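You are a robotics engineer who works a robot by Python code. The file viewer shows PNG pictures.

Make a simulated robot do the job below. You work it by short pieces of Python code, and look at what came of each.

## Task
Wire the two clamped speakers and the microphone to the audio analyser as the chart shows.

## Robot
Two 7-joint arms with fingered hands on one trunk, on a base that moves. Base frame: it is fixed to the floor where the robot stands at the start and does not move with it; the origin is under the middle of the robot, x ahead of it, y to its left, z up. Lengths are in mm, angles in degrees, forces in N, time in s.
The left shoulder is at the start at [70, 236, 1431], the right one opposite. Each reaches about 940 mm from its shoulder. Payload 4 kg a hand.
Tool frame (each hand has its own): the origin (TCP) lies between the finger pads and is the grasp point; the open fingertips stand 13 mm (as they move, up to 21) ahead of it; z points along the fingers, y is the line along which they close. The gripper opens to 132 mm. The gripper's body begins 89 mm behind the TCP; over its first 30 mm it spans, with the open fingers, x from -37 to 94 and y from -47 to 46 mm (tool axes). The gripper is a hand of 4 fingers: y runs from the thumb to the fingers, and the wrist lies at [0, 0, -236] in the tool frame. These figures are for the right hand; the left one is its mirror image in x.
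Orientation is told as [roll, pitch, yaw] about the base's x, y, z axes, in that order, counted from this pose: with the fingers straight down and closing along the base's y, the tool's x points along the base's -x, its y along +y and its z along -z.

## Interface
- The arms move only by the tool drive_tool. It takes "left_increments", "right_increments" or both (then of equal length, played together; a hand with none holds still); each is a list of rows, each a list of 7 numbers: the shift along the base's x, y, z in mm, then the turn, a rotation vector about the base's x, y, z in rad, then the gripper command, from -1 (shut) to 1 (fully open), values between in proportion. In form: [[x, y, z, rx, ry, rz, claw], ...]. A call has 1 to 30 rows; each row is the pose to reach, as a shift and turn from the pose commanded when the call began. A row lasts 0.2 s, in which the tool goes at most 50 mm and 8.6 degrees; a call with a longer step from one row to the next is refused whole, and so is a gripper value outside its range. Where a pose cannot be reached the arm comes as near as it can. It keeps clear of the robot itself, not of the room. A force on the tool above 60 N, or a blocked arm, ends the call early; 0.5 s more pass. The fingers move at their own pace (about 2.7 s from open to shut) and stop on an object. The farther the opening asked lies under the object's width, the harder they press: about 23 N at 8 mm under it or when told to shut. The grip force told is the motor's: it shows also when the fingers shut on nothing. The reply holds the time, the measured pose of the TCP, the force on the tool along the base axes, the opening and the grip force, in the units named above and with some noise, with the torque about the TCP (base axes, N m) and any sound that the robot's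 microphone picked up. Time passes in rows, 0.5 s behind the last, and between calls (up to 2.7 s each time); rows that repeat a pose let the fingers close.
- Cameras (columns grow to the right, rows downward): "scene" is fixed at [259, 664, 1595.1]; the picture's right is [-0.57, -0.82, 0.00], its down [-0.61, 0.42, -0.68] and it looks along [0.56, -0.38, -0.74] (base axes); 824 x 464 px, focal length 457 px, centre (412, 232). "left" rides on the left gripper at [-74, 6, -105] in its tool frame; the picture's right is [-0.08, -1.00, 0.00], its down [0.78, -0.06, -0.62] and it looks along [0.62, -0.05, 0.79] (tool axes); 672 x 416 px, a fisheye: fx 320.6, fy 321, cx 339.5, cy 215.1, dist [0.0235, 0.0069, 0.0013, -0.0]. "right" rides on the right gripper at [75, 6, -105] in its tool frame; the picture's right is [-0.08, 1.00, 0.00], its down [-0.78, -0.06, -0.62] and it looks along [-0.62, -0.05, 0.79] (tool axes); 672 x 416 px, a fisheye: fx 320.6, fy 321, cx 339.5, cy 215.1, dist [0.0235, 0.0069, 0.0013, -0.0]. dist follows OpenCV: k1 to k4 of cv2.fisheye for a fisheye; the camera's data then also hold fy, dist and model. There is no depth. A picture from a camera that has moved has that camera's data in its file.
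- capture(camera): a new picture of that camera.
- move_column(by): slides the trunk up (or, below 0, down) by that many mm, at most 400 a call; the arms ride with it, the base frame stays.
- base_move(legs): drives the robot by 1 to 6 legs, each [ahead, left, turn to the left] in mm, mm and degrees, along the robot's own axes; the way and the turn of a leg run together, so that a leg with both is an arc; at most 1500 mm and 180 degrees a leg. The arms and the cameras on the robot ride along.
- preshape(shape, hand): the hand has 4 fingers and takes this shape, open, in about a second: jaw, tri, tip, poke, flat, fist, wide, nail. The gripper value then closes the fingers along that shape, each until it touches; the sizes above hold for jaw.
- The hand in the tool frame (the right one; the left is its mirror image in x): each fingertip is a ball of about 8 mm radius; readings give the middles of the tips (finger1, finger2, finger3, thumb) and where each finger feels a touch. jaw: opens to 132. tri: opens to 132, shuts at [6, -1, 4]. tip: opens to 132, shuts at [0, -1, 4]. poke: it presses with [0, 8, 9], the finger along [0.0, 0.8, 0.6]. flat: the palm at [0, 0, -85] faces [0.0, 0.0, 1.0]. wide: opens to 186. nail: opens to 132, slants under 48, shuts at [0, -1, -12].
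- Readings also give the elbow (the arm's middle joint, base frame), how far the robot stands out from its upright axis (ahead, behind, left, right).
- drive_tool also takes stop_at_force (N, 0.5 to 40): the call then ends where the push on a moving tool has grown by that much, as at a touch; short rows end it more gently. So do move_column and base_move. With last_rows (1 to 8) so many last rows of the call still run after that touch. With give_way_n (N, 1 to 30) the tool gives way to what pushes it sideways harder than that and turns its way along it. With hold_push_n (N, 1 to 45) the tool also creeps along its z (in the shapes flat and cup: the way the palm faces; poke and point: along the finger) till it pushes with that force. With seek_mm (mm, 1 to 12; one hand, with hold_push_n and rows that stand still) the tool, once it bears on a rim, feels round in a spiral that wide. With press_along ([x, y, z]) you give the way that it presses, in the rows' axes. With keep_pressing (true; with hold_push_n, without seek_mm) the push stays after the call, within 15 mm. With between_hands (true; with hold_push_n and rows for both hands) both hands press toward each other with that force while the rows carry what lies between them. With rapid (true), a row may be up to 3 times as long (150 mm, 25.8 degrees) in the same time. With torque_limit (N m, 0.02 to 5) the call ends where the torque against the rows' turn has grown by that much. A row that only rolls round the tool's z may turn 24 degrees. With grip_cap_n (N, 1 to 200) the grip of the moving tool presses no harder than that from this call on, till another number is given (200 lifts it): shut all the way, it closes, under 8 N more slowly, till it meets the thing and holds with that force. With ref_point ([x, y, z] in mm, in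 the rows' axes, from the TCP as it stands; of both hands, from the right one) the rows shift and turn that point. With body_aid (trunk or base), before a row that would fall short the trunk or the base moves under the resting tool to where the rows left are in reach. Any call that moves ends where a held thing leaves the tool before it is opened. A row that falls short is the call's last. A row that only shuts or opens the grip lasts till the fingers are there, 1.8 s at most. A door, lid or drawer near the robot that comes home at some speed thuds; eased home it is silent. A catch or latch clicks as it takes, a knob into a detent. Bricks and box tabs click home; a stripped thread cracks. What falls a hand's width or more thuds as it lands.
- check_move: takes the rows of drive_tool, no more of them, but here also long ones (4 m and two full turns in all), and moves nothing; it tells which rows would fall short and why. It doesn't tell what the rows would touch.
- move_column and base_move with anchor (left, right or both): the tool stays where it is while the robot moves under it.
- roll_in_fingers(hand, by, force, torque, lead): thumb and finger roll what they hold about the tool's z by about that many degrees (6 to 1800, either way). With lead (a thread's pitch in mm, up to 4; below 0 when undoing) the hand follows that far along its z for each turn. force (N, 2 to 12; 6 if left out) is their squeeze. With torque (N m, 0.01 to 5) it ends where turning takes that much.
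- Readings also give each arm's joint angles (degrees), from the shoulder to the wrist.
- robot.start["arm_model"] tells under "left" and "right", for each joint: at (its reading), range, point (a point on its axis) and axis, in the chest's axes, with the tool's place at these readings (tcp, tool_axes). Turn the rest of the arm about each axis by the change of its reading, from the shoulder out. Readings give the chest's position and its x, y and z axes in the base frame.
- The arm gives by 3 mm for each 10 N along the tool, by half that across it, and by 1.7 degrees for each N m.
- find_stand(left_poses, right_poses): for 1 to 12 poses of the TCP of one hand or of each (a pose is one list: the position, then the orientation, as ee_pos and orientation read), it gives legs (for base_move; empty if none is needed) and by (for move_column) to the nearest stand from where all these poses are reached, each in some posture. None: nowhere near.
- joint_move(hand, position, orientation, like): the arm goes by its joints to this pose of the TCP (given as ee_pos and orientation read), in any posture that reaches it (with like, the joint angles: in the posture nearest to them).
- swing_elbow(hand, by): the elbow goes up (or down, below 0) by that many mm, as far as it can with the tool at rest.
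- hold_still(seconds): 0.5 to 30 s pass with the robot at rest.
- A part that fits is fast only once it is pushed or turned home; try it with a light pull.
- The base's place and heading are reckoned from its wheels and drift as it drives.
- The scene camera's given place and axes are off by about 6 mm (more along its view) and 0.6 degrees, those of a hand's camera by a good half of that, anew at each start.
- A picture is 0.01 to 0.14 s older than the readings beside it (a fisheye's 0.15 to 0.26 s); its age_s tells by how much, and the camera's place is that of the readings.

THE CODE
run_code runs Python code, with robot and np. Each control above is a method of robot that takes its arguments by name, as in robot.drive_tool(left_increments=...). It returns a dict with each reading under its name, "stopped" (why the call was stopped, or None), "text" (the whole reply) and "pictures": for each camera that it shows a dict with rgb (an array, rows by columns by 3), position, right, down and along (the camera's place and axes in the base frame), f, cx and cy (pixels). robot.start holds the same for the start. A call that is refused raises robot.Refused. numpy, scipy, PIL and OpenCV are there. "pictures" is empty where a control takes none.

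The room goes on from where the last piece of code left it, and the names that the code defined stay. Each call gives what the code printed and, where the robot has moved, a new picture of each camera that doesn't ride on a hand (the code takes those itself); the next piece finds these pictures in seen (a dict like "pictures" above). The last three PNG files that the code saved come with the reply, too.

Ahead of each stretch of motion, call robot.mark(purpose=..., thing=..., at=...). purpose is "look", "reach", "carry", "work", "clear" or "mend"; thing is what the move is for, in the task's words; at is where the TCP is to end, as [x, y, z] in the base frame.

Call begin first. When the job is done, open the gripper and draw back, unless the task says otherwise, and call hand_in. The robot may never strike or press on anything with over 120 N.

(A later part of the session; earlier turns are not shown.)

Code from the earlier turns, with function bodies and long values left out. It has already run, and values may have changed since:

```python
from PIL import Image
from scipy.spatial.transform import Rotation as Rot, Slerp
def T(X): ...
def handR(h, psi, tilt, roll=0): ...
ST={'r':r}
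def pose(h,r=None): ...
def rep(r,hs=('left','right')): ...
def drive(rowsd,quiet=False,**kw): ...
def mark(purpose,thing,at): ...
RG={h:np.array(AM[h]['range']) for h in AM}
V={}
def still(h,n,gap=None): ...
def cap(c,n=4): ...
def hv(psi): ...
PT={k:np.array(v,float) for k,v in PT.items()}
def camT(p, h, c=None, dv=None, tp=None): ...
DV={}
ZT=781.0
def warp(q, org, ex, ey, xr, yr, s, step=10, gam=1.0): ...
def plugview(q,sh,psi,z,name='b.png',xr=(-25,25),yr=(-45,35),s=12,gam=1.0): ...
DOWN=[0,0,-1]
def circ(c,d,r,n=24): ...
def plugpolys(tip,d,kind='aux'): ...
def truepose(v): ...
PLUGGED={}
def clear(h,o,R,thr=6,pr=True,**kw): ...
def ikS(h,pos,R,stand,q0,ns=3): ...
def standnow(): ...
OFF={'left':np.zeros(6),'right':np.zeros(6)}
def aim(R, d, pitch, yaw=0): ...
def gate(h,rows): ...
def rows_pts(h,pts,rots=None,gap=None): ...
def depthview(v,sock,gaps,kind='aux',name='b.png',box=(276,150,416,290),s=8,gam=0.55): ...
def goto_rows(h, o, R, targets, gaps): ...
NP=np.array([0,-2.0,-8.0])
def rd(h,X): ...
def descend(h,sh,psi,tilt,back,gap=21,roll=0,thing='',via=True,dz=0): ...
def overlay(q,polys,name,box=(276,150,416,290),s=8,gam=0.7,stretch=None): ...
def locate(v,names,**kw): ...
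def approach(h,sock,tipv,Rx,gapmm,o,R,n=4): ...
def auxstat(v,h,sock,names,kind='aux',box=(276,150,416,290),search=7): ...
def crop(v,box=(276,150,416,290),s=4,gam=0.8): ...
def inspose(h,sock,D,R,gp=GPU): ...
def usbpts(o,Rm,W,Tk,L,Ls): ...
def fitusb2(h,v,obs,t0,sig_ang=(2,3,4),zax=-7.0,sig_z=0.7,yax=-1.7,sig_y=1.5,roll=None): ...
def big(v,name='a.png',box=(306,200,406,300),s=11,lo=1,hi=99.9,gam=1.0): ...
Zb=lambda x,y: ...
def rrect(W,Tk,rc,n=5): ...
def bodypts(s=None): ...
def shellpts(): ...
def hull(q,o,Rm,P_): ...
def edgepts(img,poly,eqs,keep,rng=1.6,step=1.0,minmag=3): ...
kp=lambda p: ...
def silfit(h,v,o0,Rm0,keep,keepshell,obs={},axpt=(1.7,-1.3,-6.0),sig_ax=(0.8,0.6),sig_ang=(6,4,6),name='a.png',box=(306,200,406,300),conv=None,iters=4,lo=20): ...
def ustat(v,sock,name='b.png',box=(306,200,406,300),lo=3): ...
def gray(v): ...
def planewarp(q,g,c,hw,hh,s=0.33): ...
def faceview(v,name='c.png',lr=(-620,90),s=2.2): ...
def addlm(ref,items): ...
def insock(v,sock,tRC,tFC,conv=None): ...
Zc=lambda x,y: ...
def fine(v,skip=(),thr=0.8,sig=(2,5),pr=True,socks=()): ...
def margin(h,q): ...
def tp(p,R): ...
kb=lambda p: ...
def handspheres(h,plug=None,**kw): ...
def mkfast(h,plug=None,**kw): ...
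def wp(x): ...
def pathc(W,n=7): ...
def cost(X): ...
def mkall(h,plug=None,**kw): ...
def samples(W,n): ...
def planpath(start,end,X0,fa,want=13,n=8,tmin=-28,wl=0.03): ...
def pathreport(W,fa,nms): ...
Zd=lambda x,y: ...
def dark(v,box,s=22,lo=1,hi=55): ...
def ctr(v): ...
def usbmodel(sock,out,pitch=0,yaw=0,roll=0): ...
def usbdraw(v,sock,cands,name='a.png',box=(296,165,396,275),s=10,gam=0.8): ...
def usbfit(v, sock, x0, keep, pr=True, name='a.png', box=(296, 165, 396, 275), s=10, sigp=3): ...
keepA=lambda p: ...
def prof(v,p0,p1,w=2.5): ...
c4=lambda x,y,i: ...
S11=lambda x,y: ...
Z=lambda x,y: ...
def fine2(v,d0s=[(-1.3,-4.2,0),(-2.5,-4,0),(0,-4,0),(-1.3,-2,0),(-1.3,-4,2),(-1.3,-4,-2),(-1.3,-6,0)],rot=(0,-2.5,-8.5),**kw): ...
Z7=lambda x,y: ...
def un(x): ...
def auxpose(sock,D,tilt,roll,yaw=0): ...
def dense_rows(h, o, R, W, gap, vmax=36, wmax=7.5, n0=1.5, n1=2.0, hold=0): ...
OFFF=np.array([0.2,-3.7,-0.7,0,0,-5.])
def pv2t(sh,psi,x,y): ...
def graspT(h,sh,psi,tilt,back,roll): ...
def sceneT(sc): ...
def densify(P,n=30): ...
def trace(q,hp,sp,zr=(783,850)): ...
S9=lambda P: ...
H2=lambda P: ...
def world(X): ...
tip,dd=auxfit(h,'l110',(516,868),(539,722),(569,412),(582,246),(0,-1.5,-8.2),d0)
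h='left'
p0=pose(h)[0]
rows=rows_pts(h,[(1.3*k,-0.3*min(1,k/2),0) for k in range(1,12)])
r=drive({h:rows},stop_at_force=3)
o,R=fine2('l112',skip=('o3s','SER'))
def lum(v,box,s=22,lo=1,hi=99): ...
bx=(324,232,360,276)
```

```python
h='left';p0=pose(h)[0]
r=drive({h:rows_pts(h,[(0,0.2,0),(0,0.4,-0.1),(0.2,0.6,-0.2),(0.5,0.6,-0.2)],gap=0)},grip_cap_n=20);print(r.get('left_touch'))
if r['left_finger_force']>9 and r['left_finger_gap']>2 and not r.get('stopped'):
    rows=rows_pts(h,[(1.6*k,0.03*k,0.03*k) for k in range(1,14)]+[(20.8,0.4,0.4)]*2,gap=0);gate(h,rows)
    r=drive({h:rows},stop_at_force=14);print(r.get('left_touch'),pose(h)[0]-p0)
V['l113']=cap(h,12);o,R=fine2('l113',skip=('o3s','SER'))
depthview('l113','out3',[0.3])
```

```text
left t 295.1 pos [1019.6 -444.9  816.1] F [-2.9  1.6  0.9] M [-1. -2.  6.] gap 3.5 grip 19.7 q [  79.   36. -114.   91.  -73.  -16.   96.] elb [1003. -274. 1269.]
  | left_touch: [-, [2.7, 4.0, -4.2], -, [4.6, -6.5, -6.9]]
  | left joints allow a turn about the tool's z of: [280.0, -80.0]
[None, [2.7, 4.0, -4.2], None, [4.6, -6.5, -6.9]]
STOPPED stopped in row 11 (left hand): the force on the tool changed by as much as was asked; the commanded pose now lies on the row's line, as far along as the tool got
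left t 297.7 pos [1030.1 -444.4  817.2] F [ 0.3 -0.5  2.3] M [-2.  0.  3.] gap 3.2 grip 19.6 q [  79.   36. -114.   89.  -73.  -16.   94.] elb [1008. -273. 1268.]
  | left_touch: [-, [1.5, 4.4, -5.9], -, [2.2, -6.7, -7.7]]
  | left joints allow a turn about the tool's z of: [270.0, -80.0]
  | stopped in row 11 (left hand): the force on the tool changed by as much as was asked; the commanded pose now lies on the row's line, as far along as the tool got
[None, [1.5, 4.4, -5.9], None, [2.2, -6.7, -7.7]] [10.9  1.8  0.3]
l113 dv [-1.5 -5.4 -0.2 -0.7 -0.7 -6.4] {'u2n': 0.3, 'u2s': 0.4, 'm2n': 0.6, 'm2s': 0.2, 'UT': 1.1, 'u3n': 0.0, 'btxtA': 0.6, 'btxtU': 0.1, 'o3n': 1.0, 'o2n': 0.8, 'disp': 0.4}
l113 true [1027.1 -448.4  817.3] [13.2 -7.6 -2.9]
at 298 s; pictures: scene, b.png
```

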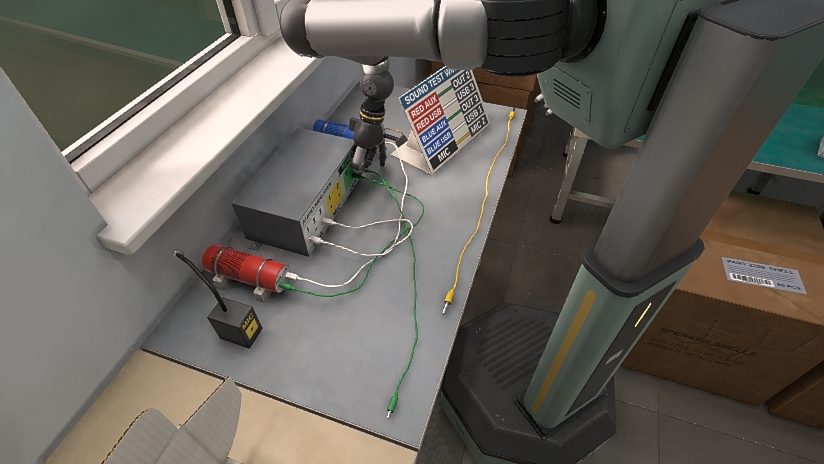

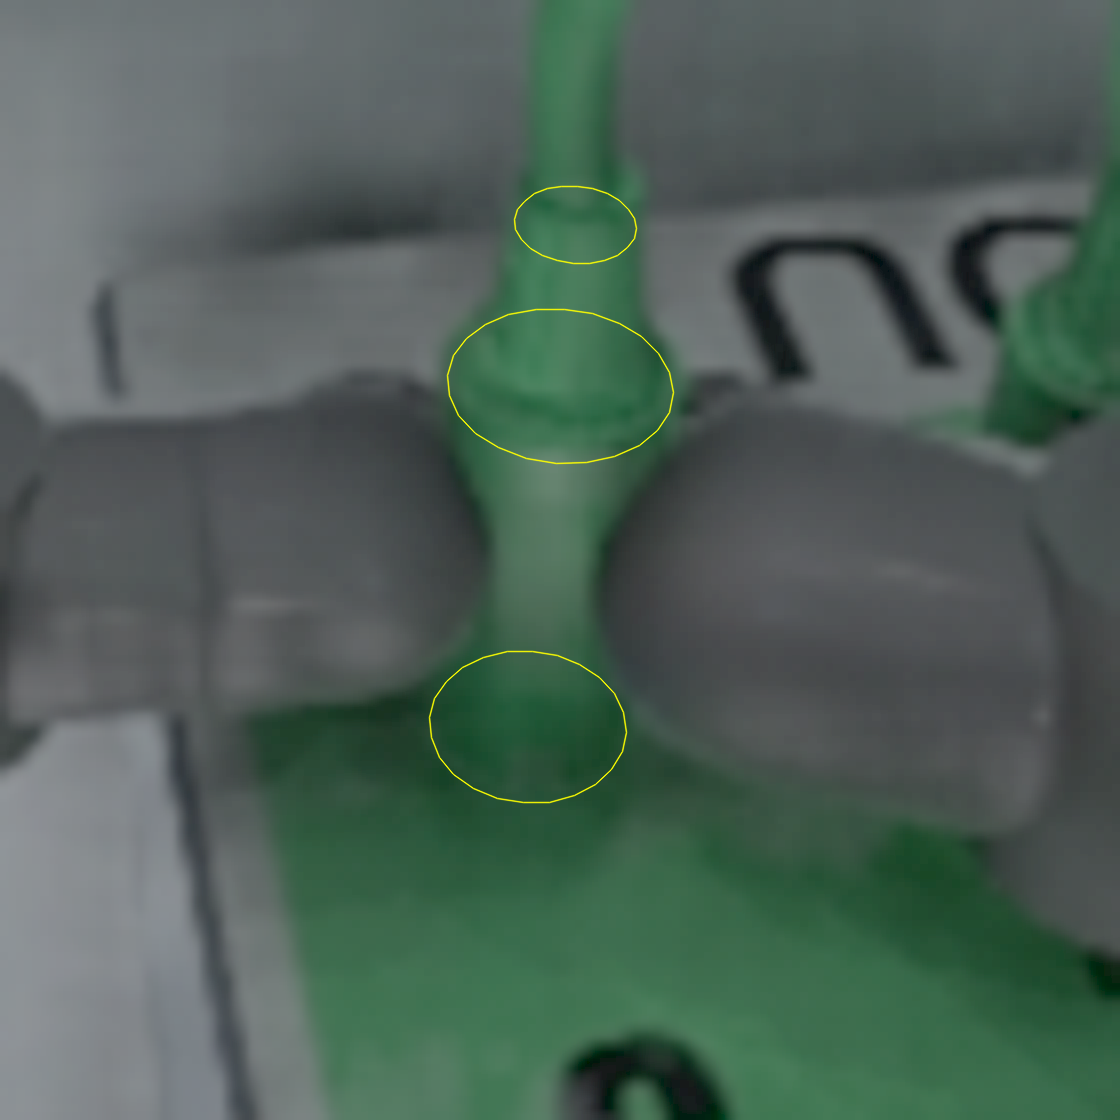

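```python
h='left';p0=pose(h)[0]
rows=rows_pts(h,[(1.5*k,0,0.6*min(1,k/2)+0.06*k) for k in range(1,10)]+[(13.5,0,1.15)]*3,gap=0);gate(h,rows)
r=drive({h:rows},stop_at_force=19);print(r.get('left_touch'),pose(h)[0]-p0)
V['l114']=cap(h,12);o,R=fine2('l114',skip=('o3s','SER','UT'))
depthview('l114','out3',[0.3])
```

```text
left t 300.2 pos [1034.1 -444.8  817.5] F [-16.1   0.9   1.1] M [-4. -7. -2.] gap 3.2 grip 20.3 q [  79.   36. -114.   88.  -73.  -15.   92.] elb [1004. -272. 1265.]
  | left_touch: [-, [2.3, 4.0, -5.6], -, [2.9, -6.7, -7.1]]
  | left joints allow a turn about the tool's z of: [270.0, -80.0]
  | heard: snap
[None, [2.3, 4.0, -5.6], None, [2.9, -6.7, -7.1]] [ 3.9 -0.4  0.3]
l114 dv [-1.1 -4.2 -0.3  0.1 -5.9 -6.6] {'u2n': 0.2, 'u2s': 0.3, 'm2n': 0.7, 'm2s': 0.1, 'u3n': 0.1, 'btxtA': 0.7, 'btxtU': 0.1, 'bauxs': 1.2, 'o3n': 1.3, 'o1s': 1.0, 'disp': 0.4}
l114 true [1031.2 -448.5  817.4] [13.2 -7.8 -3.2]
at 300 s; pictures: scene, b.png
```

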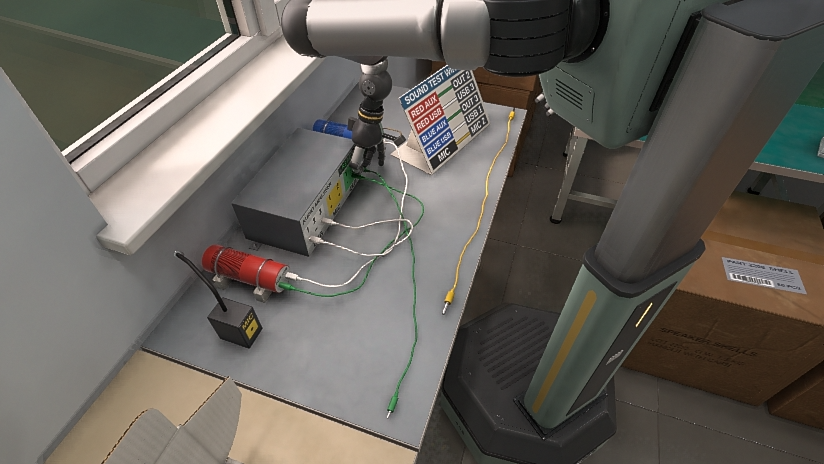

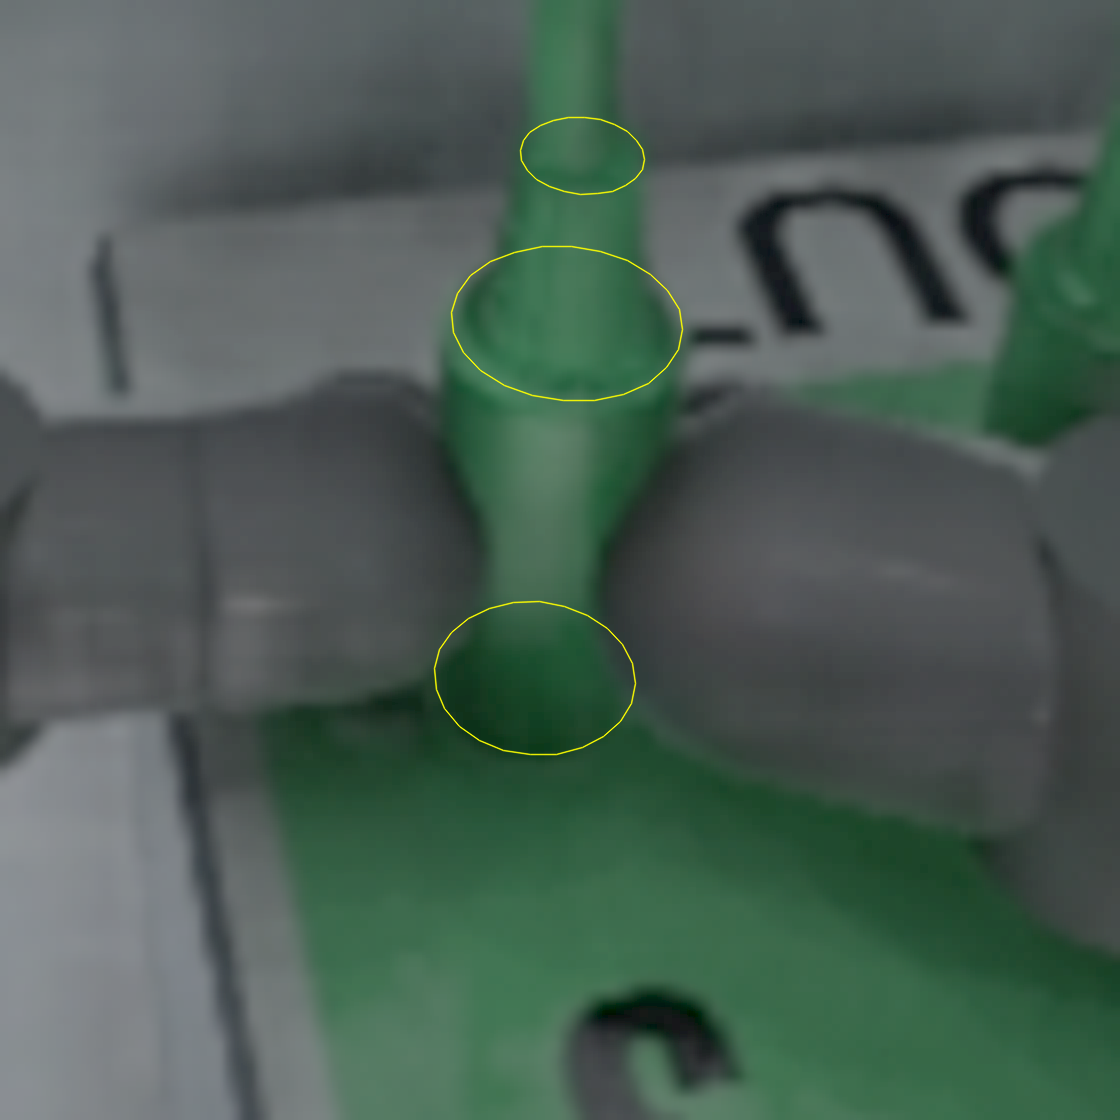

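```python
h='left';p0=pose(h)[0];d=16.1*0.6+1.9
r=drive({h:rows_pts(h,[(-d*k,0,-0.6*k) for k in (0.35,0.7,0.9,1,1,1,1)])});print('moved',pose(h)[0]-p0,T(r['left_mean force']))
V['l115']=cap(h,12);o,R=fine2('l115',skip=('o3s','SER','UT','bauxs'))
depthview('l115','out3',[0.3],name='a.png',s=6)
sc=cap('scene',10);scT=sceneT(sc)
Image.fromarray(warp(scT,[0,0,784],[0,-1,0],[1,0,0],(-200,700),(660,1100),1.7,50)).save('b.png')
plugview(scT,(742,100),90,ZT+5.7,name='c.png',xr=(-30,30),yr=(-60,25),s=8)
```

```text
left t 301.7 pos [1033.5 -444.9  817.4] F [3.8 0.7 1.7] M [1. 7. 3.] gap 3.1 grip 19.3 q [  79.   36. -114.   89.  -73.  -16.   94.] elb [1004. -270. 1267.]
  | left_touch: [-, [1.6, 3.5, -5.4], -, [2.7, -6.8, -6.8]]
  | left joints allow a turn about the tool's z of: [270.0, -80.0]
moved [-0.6 -0.1 -0.1] [ 4.2 -0.2  1.8]
l115 dv [-1.1 -4.6 -0.5  0.7 -6.9 -6.7] {'u2n': 0.2, 'u2s': 0.3, 'm2n': 0.7, 'm2s': 0.1, 'u3n': 0.1, 'btxtA': 0.5, 'btxtU': 0.2, 'o3n': 1.1, 'o1s': 1.0, 'disp': 0.7}
l115 true [1030.8 -448.6  817.3] [13.1 -8.3 -2.9]
at 302 s; pictures: scene, a.png, b.png, c.png
```

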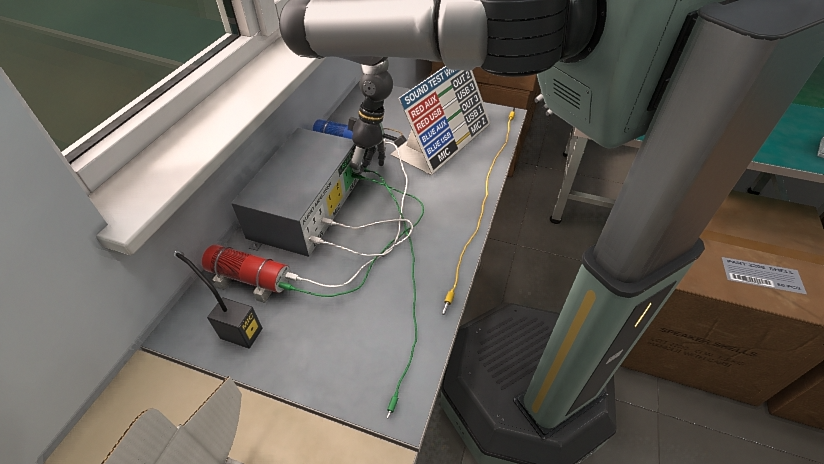

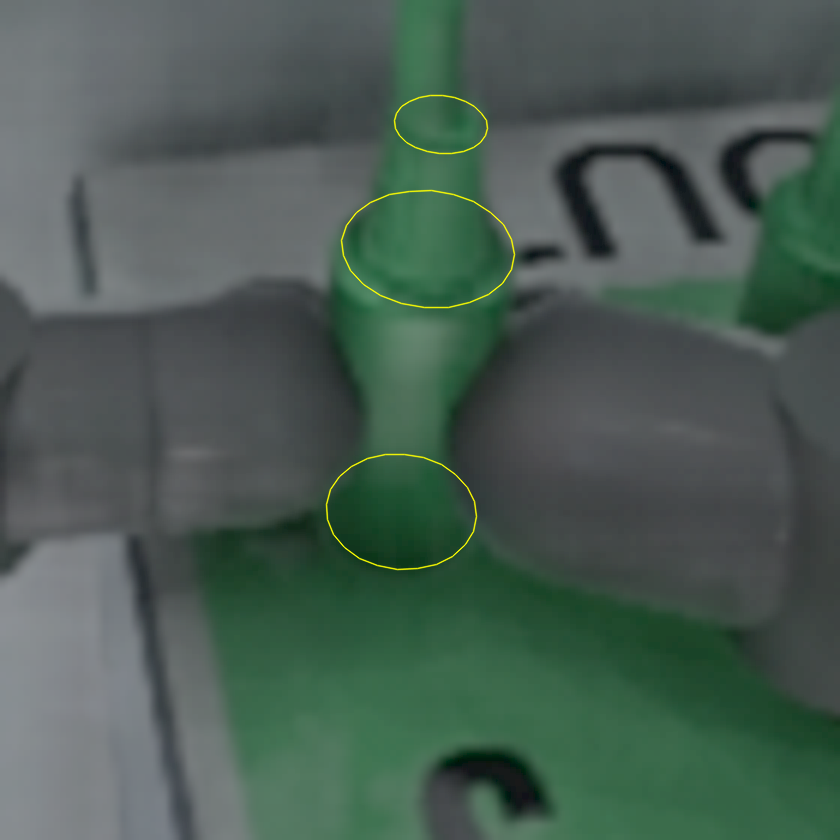

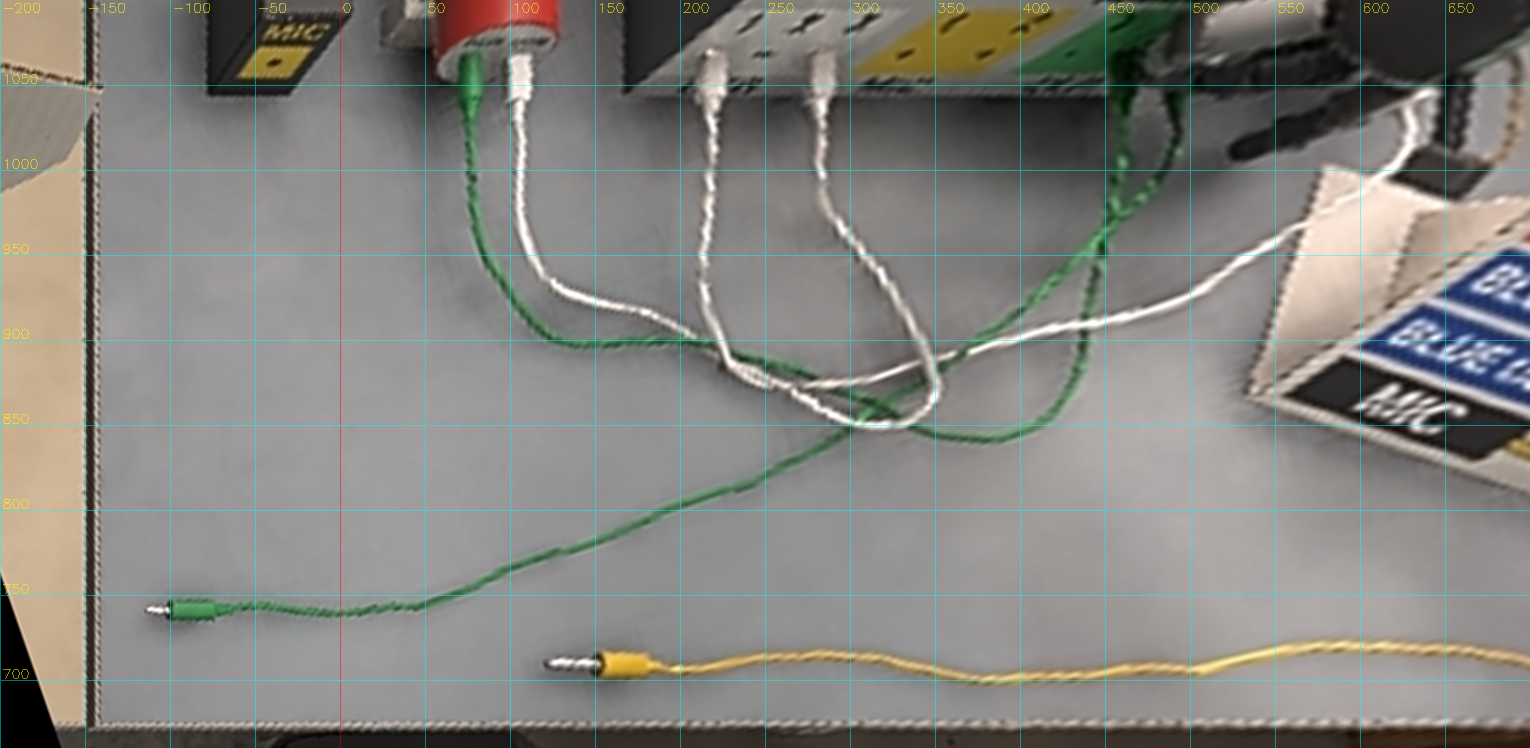

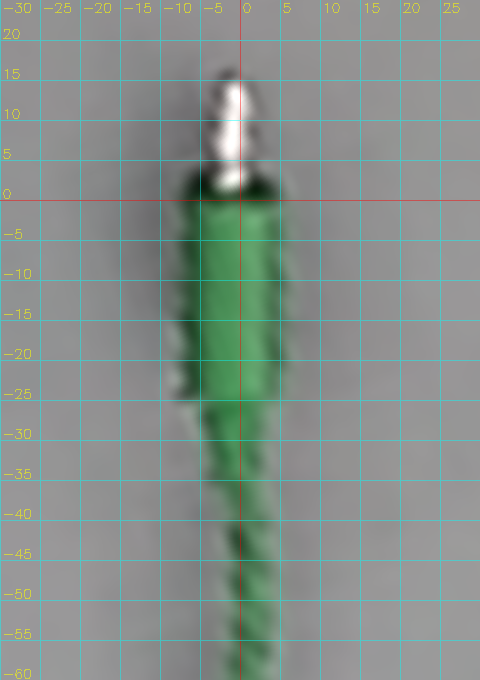

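```python
h='left';o,R=truepose('l115');oc=o+[-1.9,0,-0.4];PN=np.array([2,-1.5,-6.5]);P=o+R@PN
def yawed(y,d=(0,0,0),roll=0):
    Rx=Rot.from_euler('z',y,degrees=True).as_matrix()@Rot.from_euler('x',roll,degrees=True).as_matrix()@R;return P+np.array(d,float)-Rx@PN,Rx
pre=[yawed(-2),yawed(-5.5),yawed(-7.5),yawed(-7.5,(-1,0,1)),yawed(-7.5,(-6,0,5)),yawed(-6,(-14,1,14),-2)]
gaps=[0,0,0,16,16,16]
for (p,Rx),g in zip(pre,gaps): print(np.round(p),clear(h,p,Rx,thr=6,gap=max(g,3.5),sq=1 if g==0 else 0,pr=False))
PLUGGED['out3']=(5.7,25)
shG=np.array([741,101.]);Rh=handR(h,90,8,-2.3);oh=np.array([shG[0],shG[1],ZT+5+32])-(19+6)*hv(90)-Rh@NP
W=[wp((1000,-440,858,0,8,6)),wp((940,-380,878,14,8,0)),wp((830,-150,872,55,8,-2)),wp((752,40,835,86,8,-2)),(oh+[-1,0,0],Rh)]
fa,nms=mkall(h,gap=19,sq=0)
tg=dense_rows(h,*pre[-1],W,20,vmax=42,n0=1.5,n1=3,hold=2);print(len(tg))
D=fa(np.array([p for p,_ in tg]),np.array([x for _,x in tg]));print({k:(round(float(d.min())),int(d.min(1).argmin()),str(nms[d.min(0).argmin()])) for k,d in D.items() if d.min()<40})
rows=goto_rows(h,oc,R,pre+tg,gaps+[21]*len(tg));print(len(rows));print(robot.check_move(left_increments=rows[:30])['text'])
```

```text
[1031. -449.  817.] [(2.2, 'thumb', 'plug out2'), (3.2, 'spCdist', 'table'), (4.3, 'thumb', 'ana')]
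[1031. -449.  817.] [(2.2, 'thumb', 'plug out2'), (2.8, 'thumb', 'ana'), (3.2, 'spCdist', 'table')]
[1031. -449.  817.] [(1.9, 'thumb', 'ana'), (2.2, 'thumb', 'plug out2'), (3.2, 'spCdist', 'table')]
[1030. -449.  818.] [(-1.5, 'spNdist', 'blue'), (1.5, 'thumb', 'plug out2'), (2.0, 'thumb', 'ana')]
[1025. -449.  822.] [(3.7, 'spNdist', 'blue'), (4.9, 'thumb', 'plug out2')]
[1017. -448.  831.] []
20
{'table': (32, 17, 'thumb'), 'ana': (23, 0, 'thumb'), 'blue': (13, 0, 'spNdist'), 'plug out2': (19, 0, 'thumb'), 'plug blueusb': (23, 0, 'spNdist'), 'plug out3': (15, 0, 'finger'), 'cord white': (18, 0, 'spCdist'), 'cord green2': (22, 0, 'thumb')}
26
every row is in reach
left fingertips at the last pose, as now bent (base frame): [[628.0, 535.0, 807.0], [559.0, 510.0, 822.0], [600.0, 571.0, 813.0], [542.0, 497.0, 822.0]]
at 302 s; pictures: scene
```

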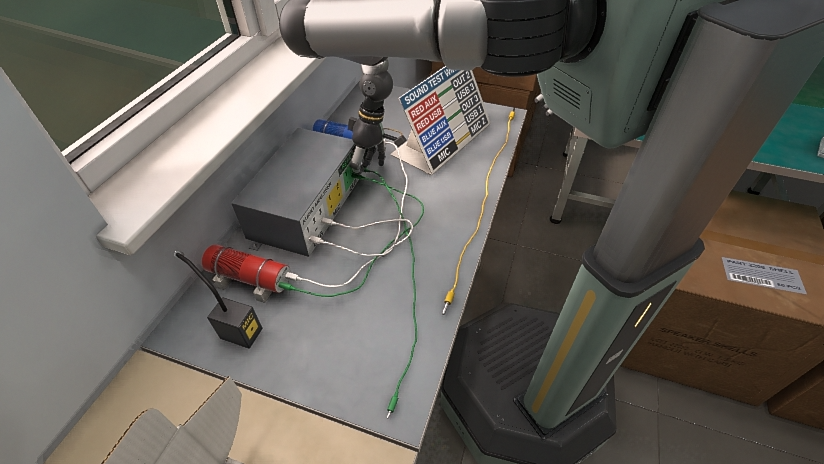

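```python
h='left'
pre=[yawed(-3),yawed(-6.5),yawed(-8),yawed(-8),yawed(-8,(-1.5,0,1)),yawed(-8,(-6,0,5)),yawed(-6,(-14,1,14),-2)]
gaps=[0,0,0,0,16,16,16]
rows=goto_rows(h,oc,R,pre,gaps);gate(h,rows)
mark('clear','green plug in OUT 3',rd(h,pre[-1][0]))
r=drive({h:rows},grip_cap_n=6)
V['l116']=cap(h,6);Image.fromarray(crop('l116',(256,130,456,320),5,0.6)).save('a.png')
if not r.get('stopped') and np.linalg.norm(r['left_force'])<1.5:
    rows=goto_rows(h,*pre[-1],tg,[21]*len(tg));gate(h,rows)
    mark('reach','green cable, plug for BLUE AUX',oh)
    r=drive({h:rows},grip_cap_n=200)
    V['l117']=cap(h,10);OFF[h]=OFFF.copy()
    plugview(camT(V['l117'],h,dv=OFF[h]),shG,90,ZT+5.7,xr=(-30,30),yr=(-50,30))
```

```text
left t 303.7 pos [1018.8 -443.   832. ] F [-0.8  0.2  0.1] M [ 2. -5.  1.] gap 15.5 grip 0.0 q [  81.   39. -114.   97.  -72.  -19.   91.] elb [1009. -249. 1275.]
  | left joints allow a turn about the tool's z of: [270.0, -80.0]
left t 307.6 pos [ 833.7 -150.1  871.5] F [-1.4  0.4 -0.5] M [-1.  2. -2.] gap 19.5 grip 0.0 q [ 104.  114. -148.  143.  -67.  -45.  119.] elb [ 781.   97. 1281.]
  | left hand out of reach, approached as far as the arm can: row 11 (row 11: joint 3, 4 at its end (1 is at the shoulder); short by 35.0 mm and 5.0 degrees)
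  | left joints allow a turn about the tool's z of: [290.0, -50.0]
at 308 s; pictures: scene, a.png, b.png
```

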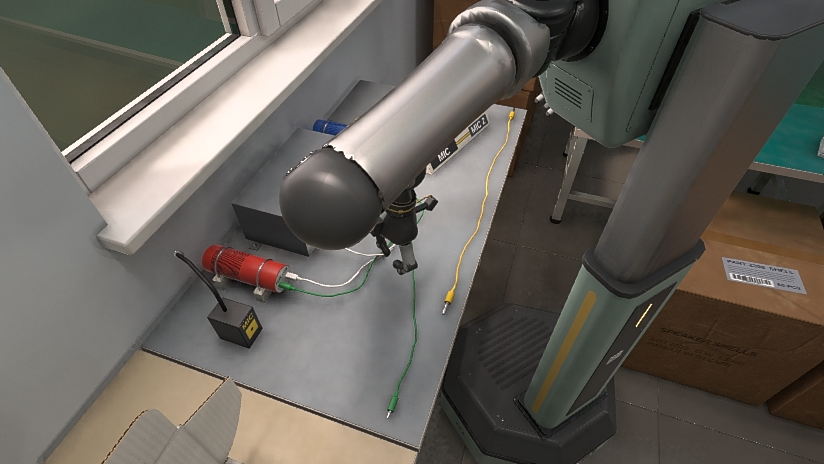

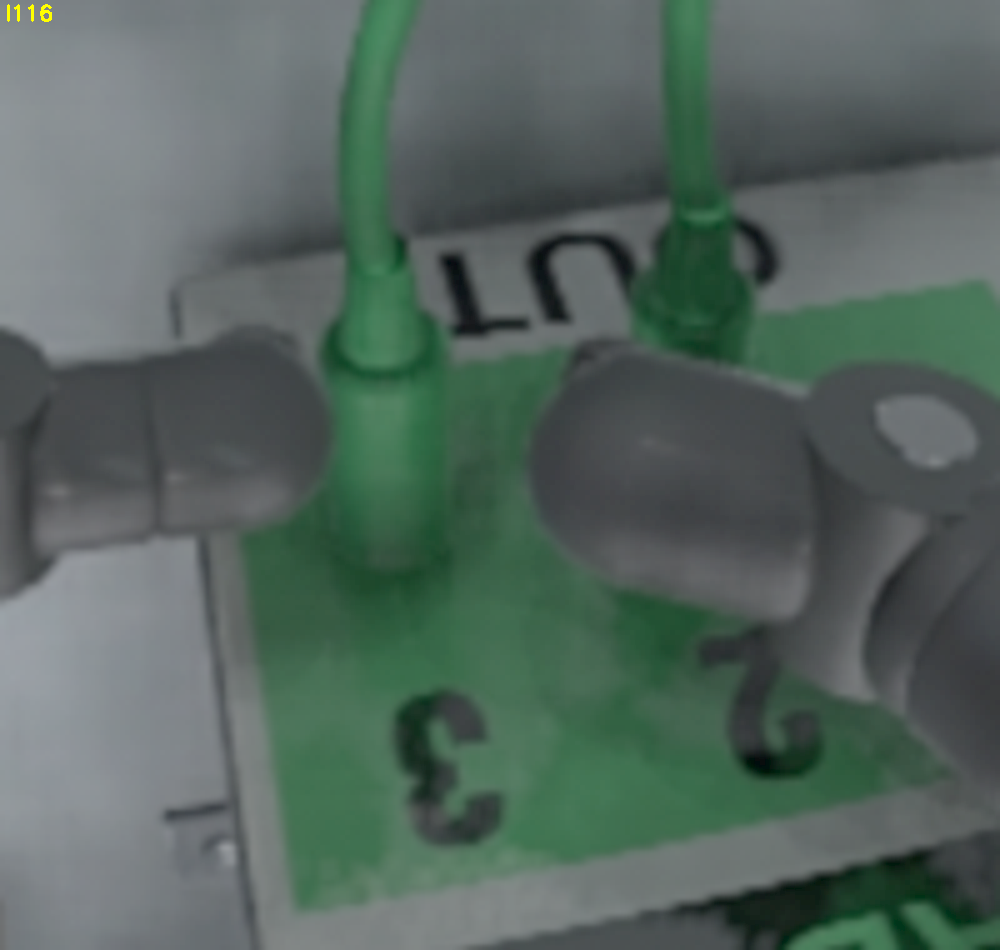

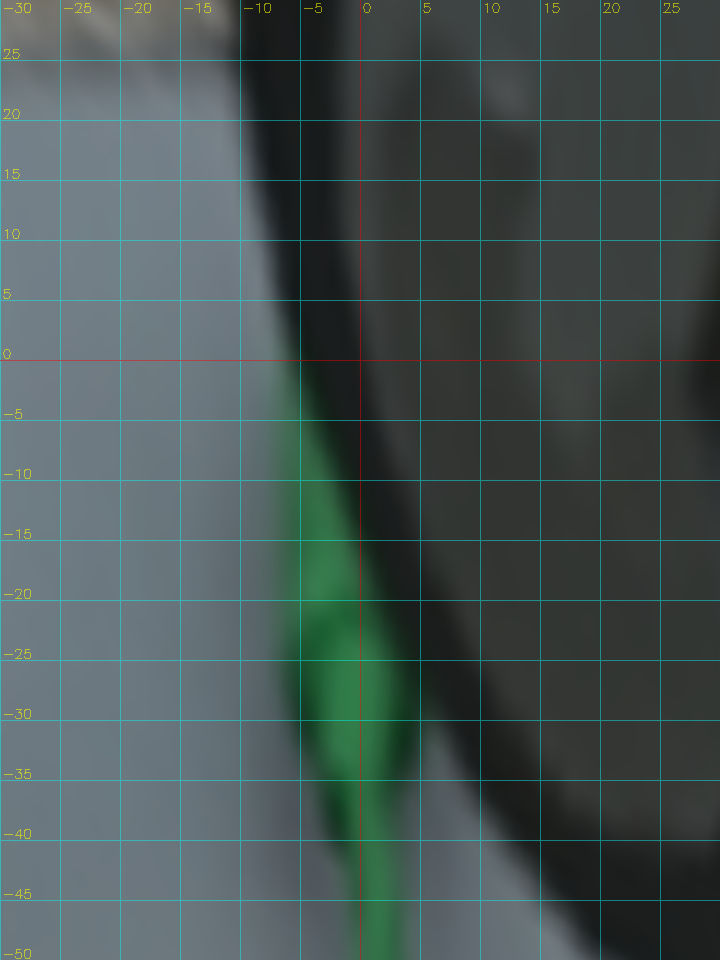

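```python
h='left'
mark('reach','green cable, plug for BLUE AUX',oh)
r=robot.move_column(by=105,anchor='left');ST['r']=r;rep(r,['left']);print(standnow())
o,R=pose(h);o=o+OFFF[:3]
tg=dense_rows(h,o,R,[wp((755,35,838,85,8,-2)),(oh,Rh)],21,vmax=38,n0=2,n1=3,hold=2)
rows=goto_rows(h,o,R,tg,[21]*len(tg));print(len(rows),robot.check_move(left_increments=rows)['text'])
q=np.array(r['left_joint angles']);st=standnow()
for p,Rx in tg[:-2]:
    q,e,el=ikS(h,p,Rx,st,q,ns=0.3);print(q,e,round(margin(h,q)))
print(RG[h])
```

```text
left t 309.9 pos [ 832.4 -149.6  871.3] F [ 0.7  0.4 -0.8] M [0. 2. 3.] gap 19.5 grip 0.0 q [  72.   82. -148.  128.  -20.  -46.  114.] elb [ 923.    6. 1397.]
(np.float64(460.0556117462959), np.float64(-365.2421581646092), -39.699999999999996, 1438.4)
12 every row is in reach
left fingertips at the last pose, as now bent (base frame): [[647.0, 545.0, 822.0], [566.0, 514.0, 821.0], [620.0, 582.0, 829.0], [536.0, 492.0, 822.0]]
[  67.   84. -142.  127.  -21.  -44.  113.] 0.0 5
[  60.   87. -139.  126.  -16.  -44.  111.] 0.0 8
[  53.   89. -137.  124.   -9.  -42.  110.] 0.0 10
[  46.   90. -136.  122.   -2.  -40.  111.] 0.0 11
[  40.   90. -135.  120.    4.  -37.  112.] 0.0 12
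[  33.   90. -134.  117.   10.  -34.  116.] 0.0 13
[  27.   88. -133.  113.   15.  -31.  120.] 0.0 14
[  21.   86. -132.  108.   19.  -29.  124.] 0.0 15
[  17.   84. -129.  105.   20.  -27.  127.] 0.0 18
[  13.   83. -127.  103.   21.  -27.  127.] 0.0 20
[[ -66.  170.]
 [ -23.  147.]
 [-147.  147.]
 [   2.  144.]
 [ -84.   84.]
 [-115.  115.]
 [-172.  172.]]
at 310 s; pictures: scene
```

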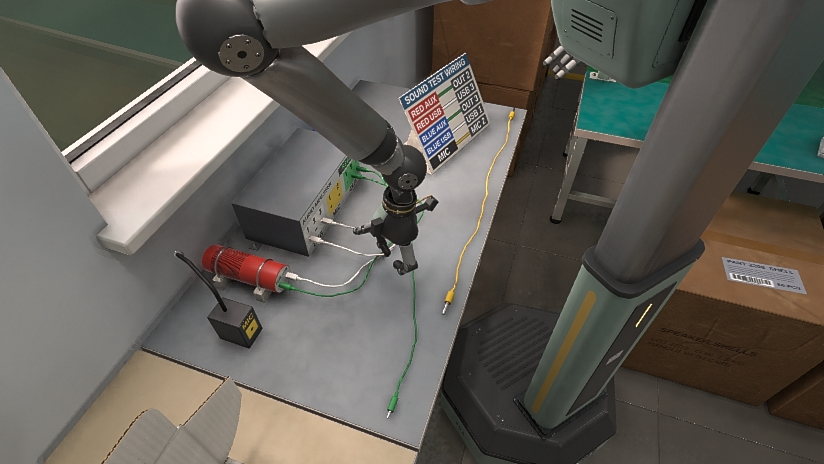

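```python
h='left'
r=drive({h:rows})
V['l118']=cap(h,10)
plugview(camT(V['l118'],h,dv=OFF[h]),shG,90,ZT+5.7,xr=(-30,30),yr=(-50,30))
```

```text
left t 312.3 pos [743.8  79.8 809.5] F [-0.1  0.8  0.2] M [-0.  1. -2.] gap 19.5 grip 0.2 q [   9.   83. -123.  103.   22.  -27.  127.] elb [ 878.   42. 1367.]
  | left joints allow a turn about the tool's z of: [300.0, -40.0]
at 312 s; pictures: scene, b.png
```

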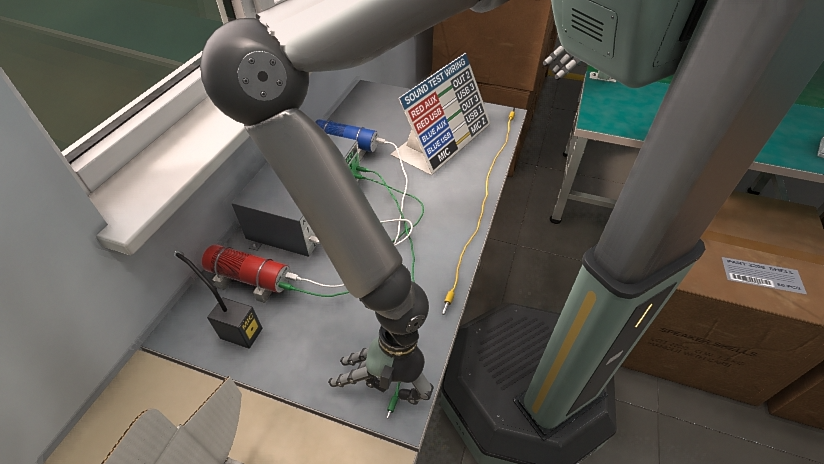

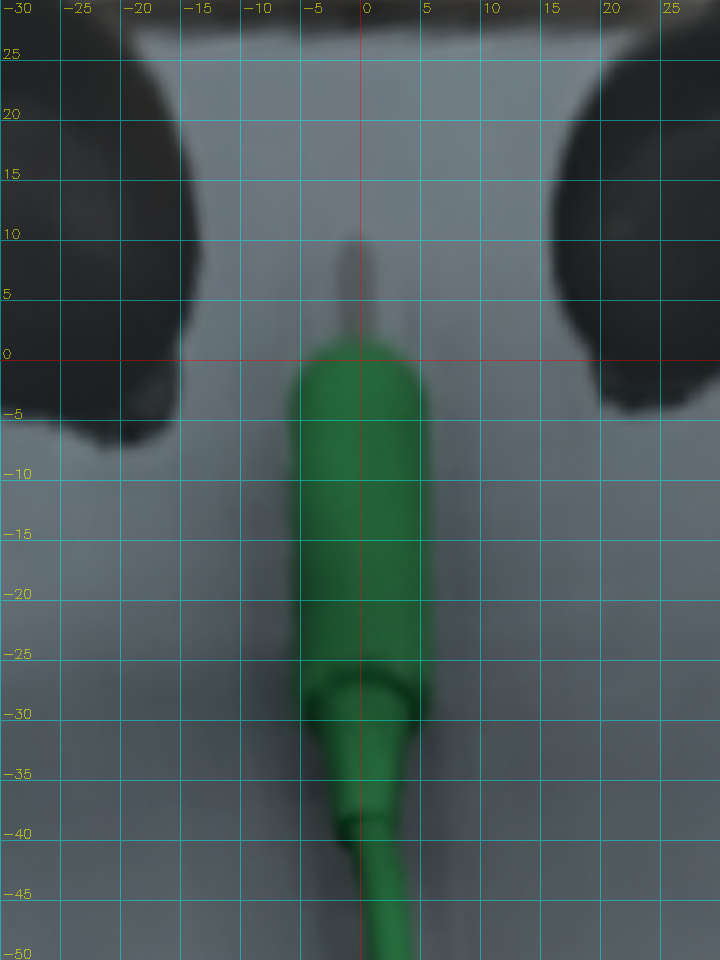

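```python
h='left';AX=np.array([0,-1.5,-8.2])
for tilt in (8,4):
  for roll in (-22,-25,-28):
    for D in (17,19.5):
        outp=[]
        for dD,kw in ((-2.5,dict(gap=4)),(17,dict(gap=6)),(23,dict(gap=6)),(-2,dict(gap=14,sq=0))):
            o,R=auxpose('blueaux',D+dD,tilt,roll);outp.append([(a,b[:5],c[-5:]) for a,b,c in clear(h,o,R,thr=7,pr=False,**kw)])
        print(tilt,roll,D,*outp,sep=' | ')
```

```text
8 | -22 | 17 | [(2.8, 'finge', 'ueusb'), (4.7, 'cam', 'chart'), (5.2, 'finge', 'blue'), (5.3, 'thumb', 'blue')] | [(3.9, 'cam', 'chart'), (4.0, 'spCdi', 'usset'), (5.2, 'finge', 'ueusb'), (6.3, 'finge', 'white')] | [(-1.8, 'spCdi', 'usset'), (4.5, 'cam', 'chart'), (5.2, 'finge', 'ueusb'), (6.9, 'finge', 'white')] | [(1.1, 'finge', 'ueusb'), (4.5, 'cam', 'chart'), (5.7, 'finge', 'blue'), (5.8, 'thumb', 'blue')]
8 | -22 | 19.5 | [(2.8, 'finge', 'ueusb'), (3.9, 'cam', 'chart')] | [(1.6, 'spCdi', 'usset'), (4.5, 'cam', 'chart'), (5.2, 'finge', 'ueusb'), (6.4, 'finge', 'white')] | [(-4.1, 'spCdi', 'usset'), (4.5, 'cam', 'chart'), (5.2, 'finge', 'ueusb'), (6.9, 'palm', 'chart')] | [(1.1, 'finge', 'ueusb'), (3.7, 'cam', 'chart')]
8 | -25 | 17 | [(3.7, 'finge', 'ueusb'), (5.2, 'finge', 'blue'), (5.3, 'thumb', 'blue'), (5.6, 'palm', 'ana')] | [(4.3, 'spCdi', 'usset'), (6.1, 'finge', 'ueusb')] | [(-1.4, 'spCdi', 'usset'), (6.1, 'finge', 'ueusb')] | [(2.0, 'finge', 'ueusb'), (5.7, 'finge', 'blue'), (5.8, 'palm', 'ana'), (5.8, 'thumb', 'blue')]
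8 | -25 | 19.5 | [(3.7, 'finge', 'ueusb'), (6.6, 'palm', 'ana')] | [(1.9, 'spCdi', 'usset'), (6.1, 'finge', 'ueusb')] | [(-3.9, 'spCdi', 'usset'), (6.1, 'finge', 'ueusb')] | [(2.0, 'finge', 'ueusb'), (6.8, 'palm', 'ana')]
8 | -28 | 17 | [(0.1, 'palm', 'ana'), (4.6, 'finge', 'ueusb'), (5.2, 'finge', 'blue'), (5.3, 'thumb', 'blue')] | [(4.6, 'spCdi', 'usset')] | [(-1.4, 'spCdi', 'usset')] | [(0.3, 'palm', 'ana'), (2.9, 'finge', 'ueusb'), (5.7, 'finge', 'blue'), (5.8, 'thumb', 'blue')]
8 | -28 | 19.5 | [(1.5, 'palm', 'ana'), (4.6, 'finge', 'ueusb')] | [(2.1, 'spCdi', 'usset')] | [(-3.9, 'spCdi', 'usset')] | [(1.8, 'palm', 'ana'), (2.9, 'finge', 'ueusb')]
4 | -22 | 17 | [(2.8, 'finge', 'ueusb'), (4.4, 'finge', 'blue'), (4.9, 'thumb', 'blue')] | [(3.9, 'spCdi', 'usset'), (5.2, 'finge', 'ueusb'), (6.4, 'finge', 'white'), (6.8, 'cam', 'chart')] | [(-2.0, 'spCdi', 'usset'), (5.2, 'finge', 'ueusb'), (6.9, 'finge', 'white')] | [(1.1, 'finge', 'ueusb'), (4.9, 'finge', 'blue'), (5.4, 'thumb', 'blue')]
4 | -22 | 19.5 | [(2.8, 'finge', 'ueusb'), (6.9, 'finge', 'blue')] | [(1.4, 'spCdi', 'usset'), (5.2, 'finge', 'ueusb'), (6.4, 'finge', 'white'), (6.9, 'cam', 'chart')] | [(-4.5, 'spCdi', 'usset'), (5.2, 'finge', 'ueusb')] | [(1.1, 'finge', 'ueusb')]
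4 | -25 | 17 | [(3.8, 'finge', 'ueusb'), (4.4, 'finge', 'blue'), (4.4, 'palm', 'ana'), (4.9, 'thumb', 'blue')] | [(3.9, 'spCdi', 'usset'), (6.2, 'finge', 'ueusb')] | [(-2.1, 'spCdi', 'usset'), (6.2, 'finge', 'ueusb')] | [(2.0, 'finge', 'ueusb'), (4.4, 'palm', 'ana'), (4.9, 'finge', 'blue'), (5.4, 'thumb', 'blue')]
4 | -25 | 19.5 | [(3.8, 'finge', 'ueusb'), (4.4, 'palm', 'ana'), (6.9, 'finge', 'blue')] | [(1.4, 'spCdi', 'usset'), (6.2, 'finge', 'ueusb')] | [(-4.6, 'spCdi', 'usset'), (6.2, 'finge', 'ueusb')] | [(2.0, 'finge', 'ueusb'), (4.5, 'palm', 'ana')]
4 | -28 | 17 | [(-1.5, 'palm', 'ana'), (4.4, 'finge', 'blue'), (4.7, 'finge', 'ueusb'), (4.9, 'thumb', 'blue')] | [(4.0, 'spCdi', 'usset')] | [(-1.9, 'spCdi', 'usset')] | [(-1.5, 'palm', 'ana'), (3.0, 'finge', 'ueusb'), (4.9, 'finge', 'blue'), (5.4, 'thumb', 'blue')]
4 | -28 | 19.5 | [(-1.4, 'palm', 'ana'), (4.7, 'finge', 'ueusb'), (6.9, 'finge', 'blue')] | [(1.5, 'spCdi', 'usset')] | [(-4.3, 'spCdi', 'usset')] | [(-1.4, 'palm', 'ana'), (3.0, 'finge', 'ueusb')]
at 312 s; pictures: none, as the robot has not moved
```

```python
h='left'
sh=pv2t(shG,90,-0.1,-3.5)[:2]
r=descend(h,sh,90.8,8,17.3,gap=20,roll=-2.3,thing='green cable, plug for BLUE AUX');print(r.get('left_touch'))
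if r.get('stopped') and abs(pose(h)[0][2]-778)<2.5:
    r=drive({h:still(h,4,gap=3)},hold_push_n=4.5,press_along=DOWN);print(r.get('left_touch'),r['left_fingertips'])
V['l119']=cap(h,8);Image.fromarray(crop('l119',(276,150,416,290),8,0.7)).save('a.png')
```

```text
expected [743.2  85.  778.3]
STOPPED stopped in row 11 (left hand): the force on the tool changed by as much as was asked; the commanded pose now lies on the row's line, as far along as the tool got
left t 315.3 pos [742.3  86.  778.1] F [0.3 0.1 0.2] M [-1.  3.  0.] gap 20.0 grip 0.0 q [   7.   77. -122.   96.   22.  -26.  131.] elb [ 875.   32. 1339.]
  | left_touch: [-, -, -, [-5.9, -13.5, -3.0]]
  | left joints allow a turn about the tool's z of: [310.0, -40.0]
  | stopped in row 11 (left hand): the force on the tool changed by as much as was asked; the commanded pose now lies on the row's line, as far along as the tool got
[None, None, None, [-5.9, -13.5, -3.0]]
left t 317.8 pos [745.8  86.9 778.2] F [ 3.7 -1.   7.6] M [ -8. -71.  -3.] gap 5.7 grip 8.8 q [   7.   77. -122.   96.   24.  -27.  130.] elb [ 877.   32. 1332.]
  | left_touch: [[-24.1, 93.3, 1.6], [0.1, 4.0, -10.2], [21.6, 85.4, 7.1], [0.5, -6.9, -11.2]]
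  | left joints allow a turn about the tool's z of: [310.0, -40.0]
[[-24.1, 93.3, 1.6], [0.1, 4.0, -10.2], [21.6, 85.4, 7.1], [0.5, -6.9, -11.2]] [[-23.2, 92.9, -3.7], [0.1, 9.8, -11.2], [22.9, 84.7, 0.8], [-0.1, -13.9, -12.5]]
at 318 s; pictures: scene, a.png
```

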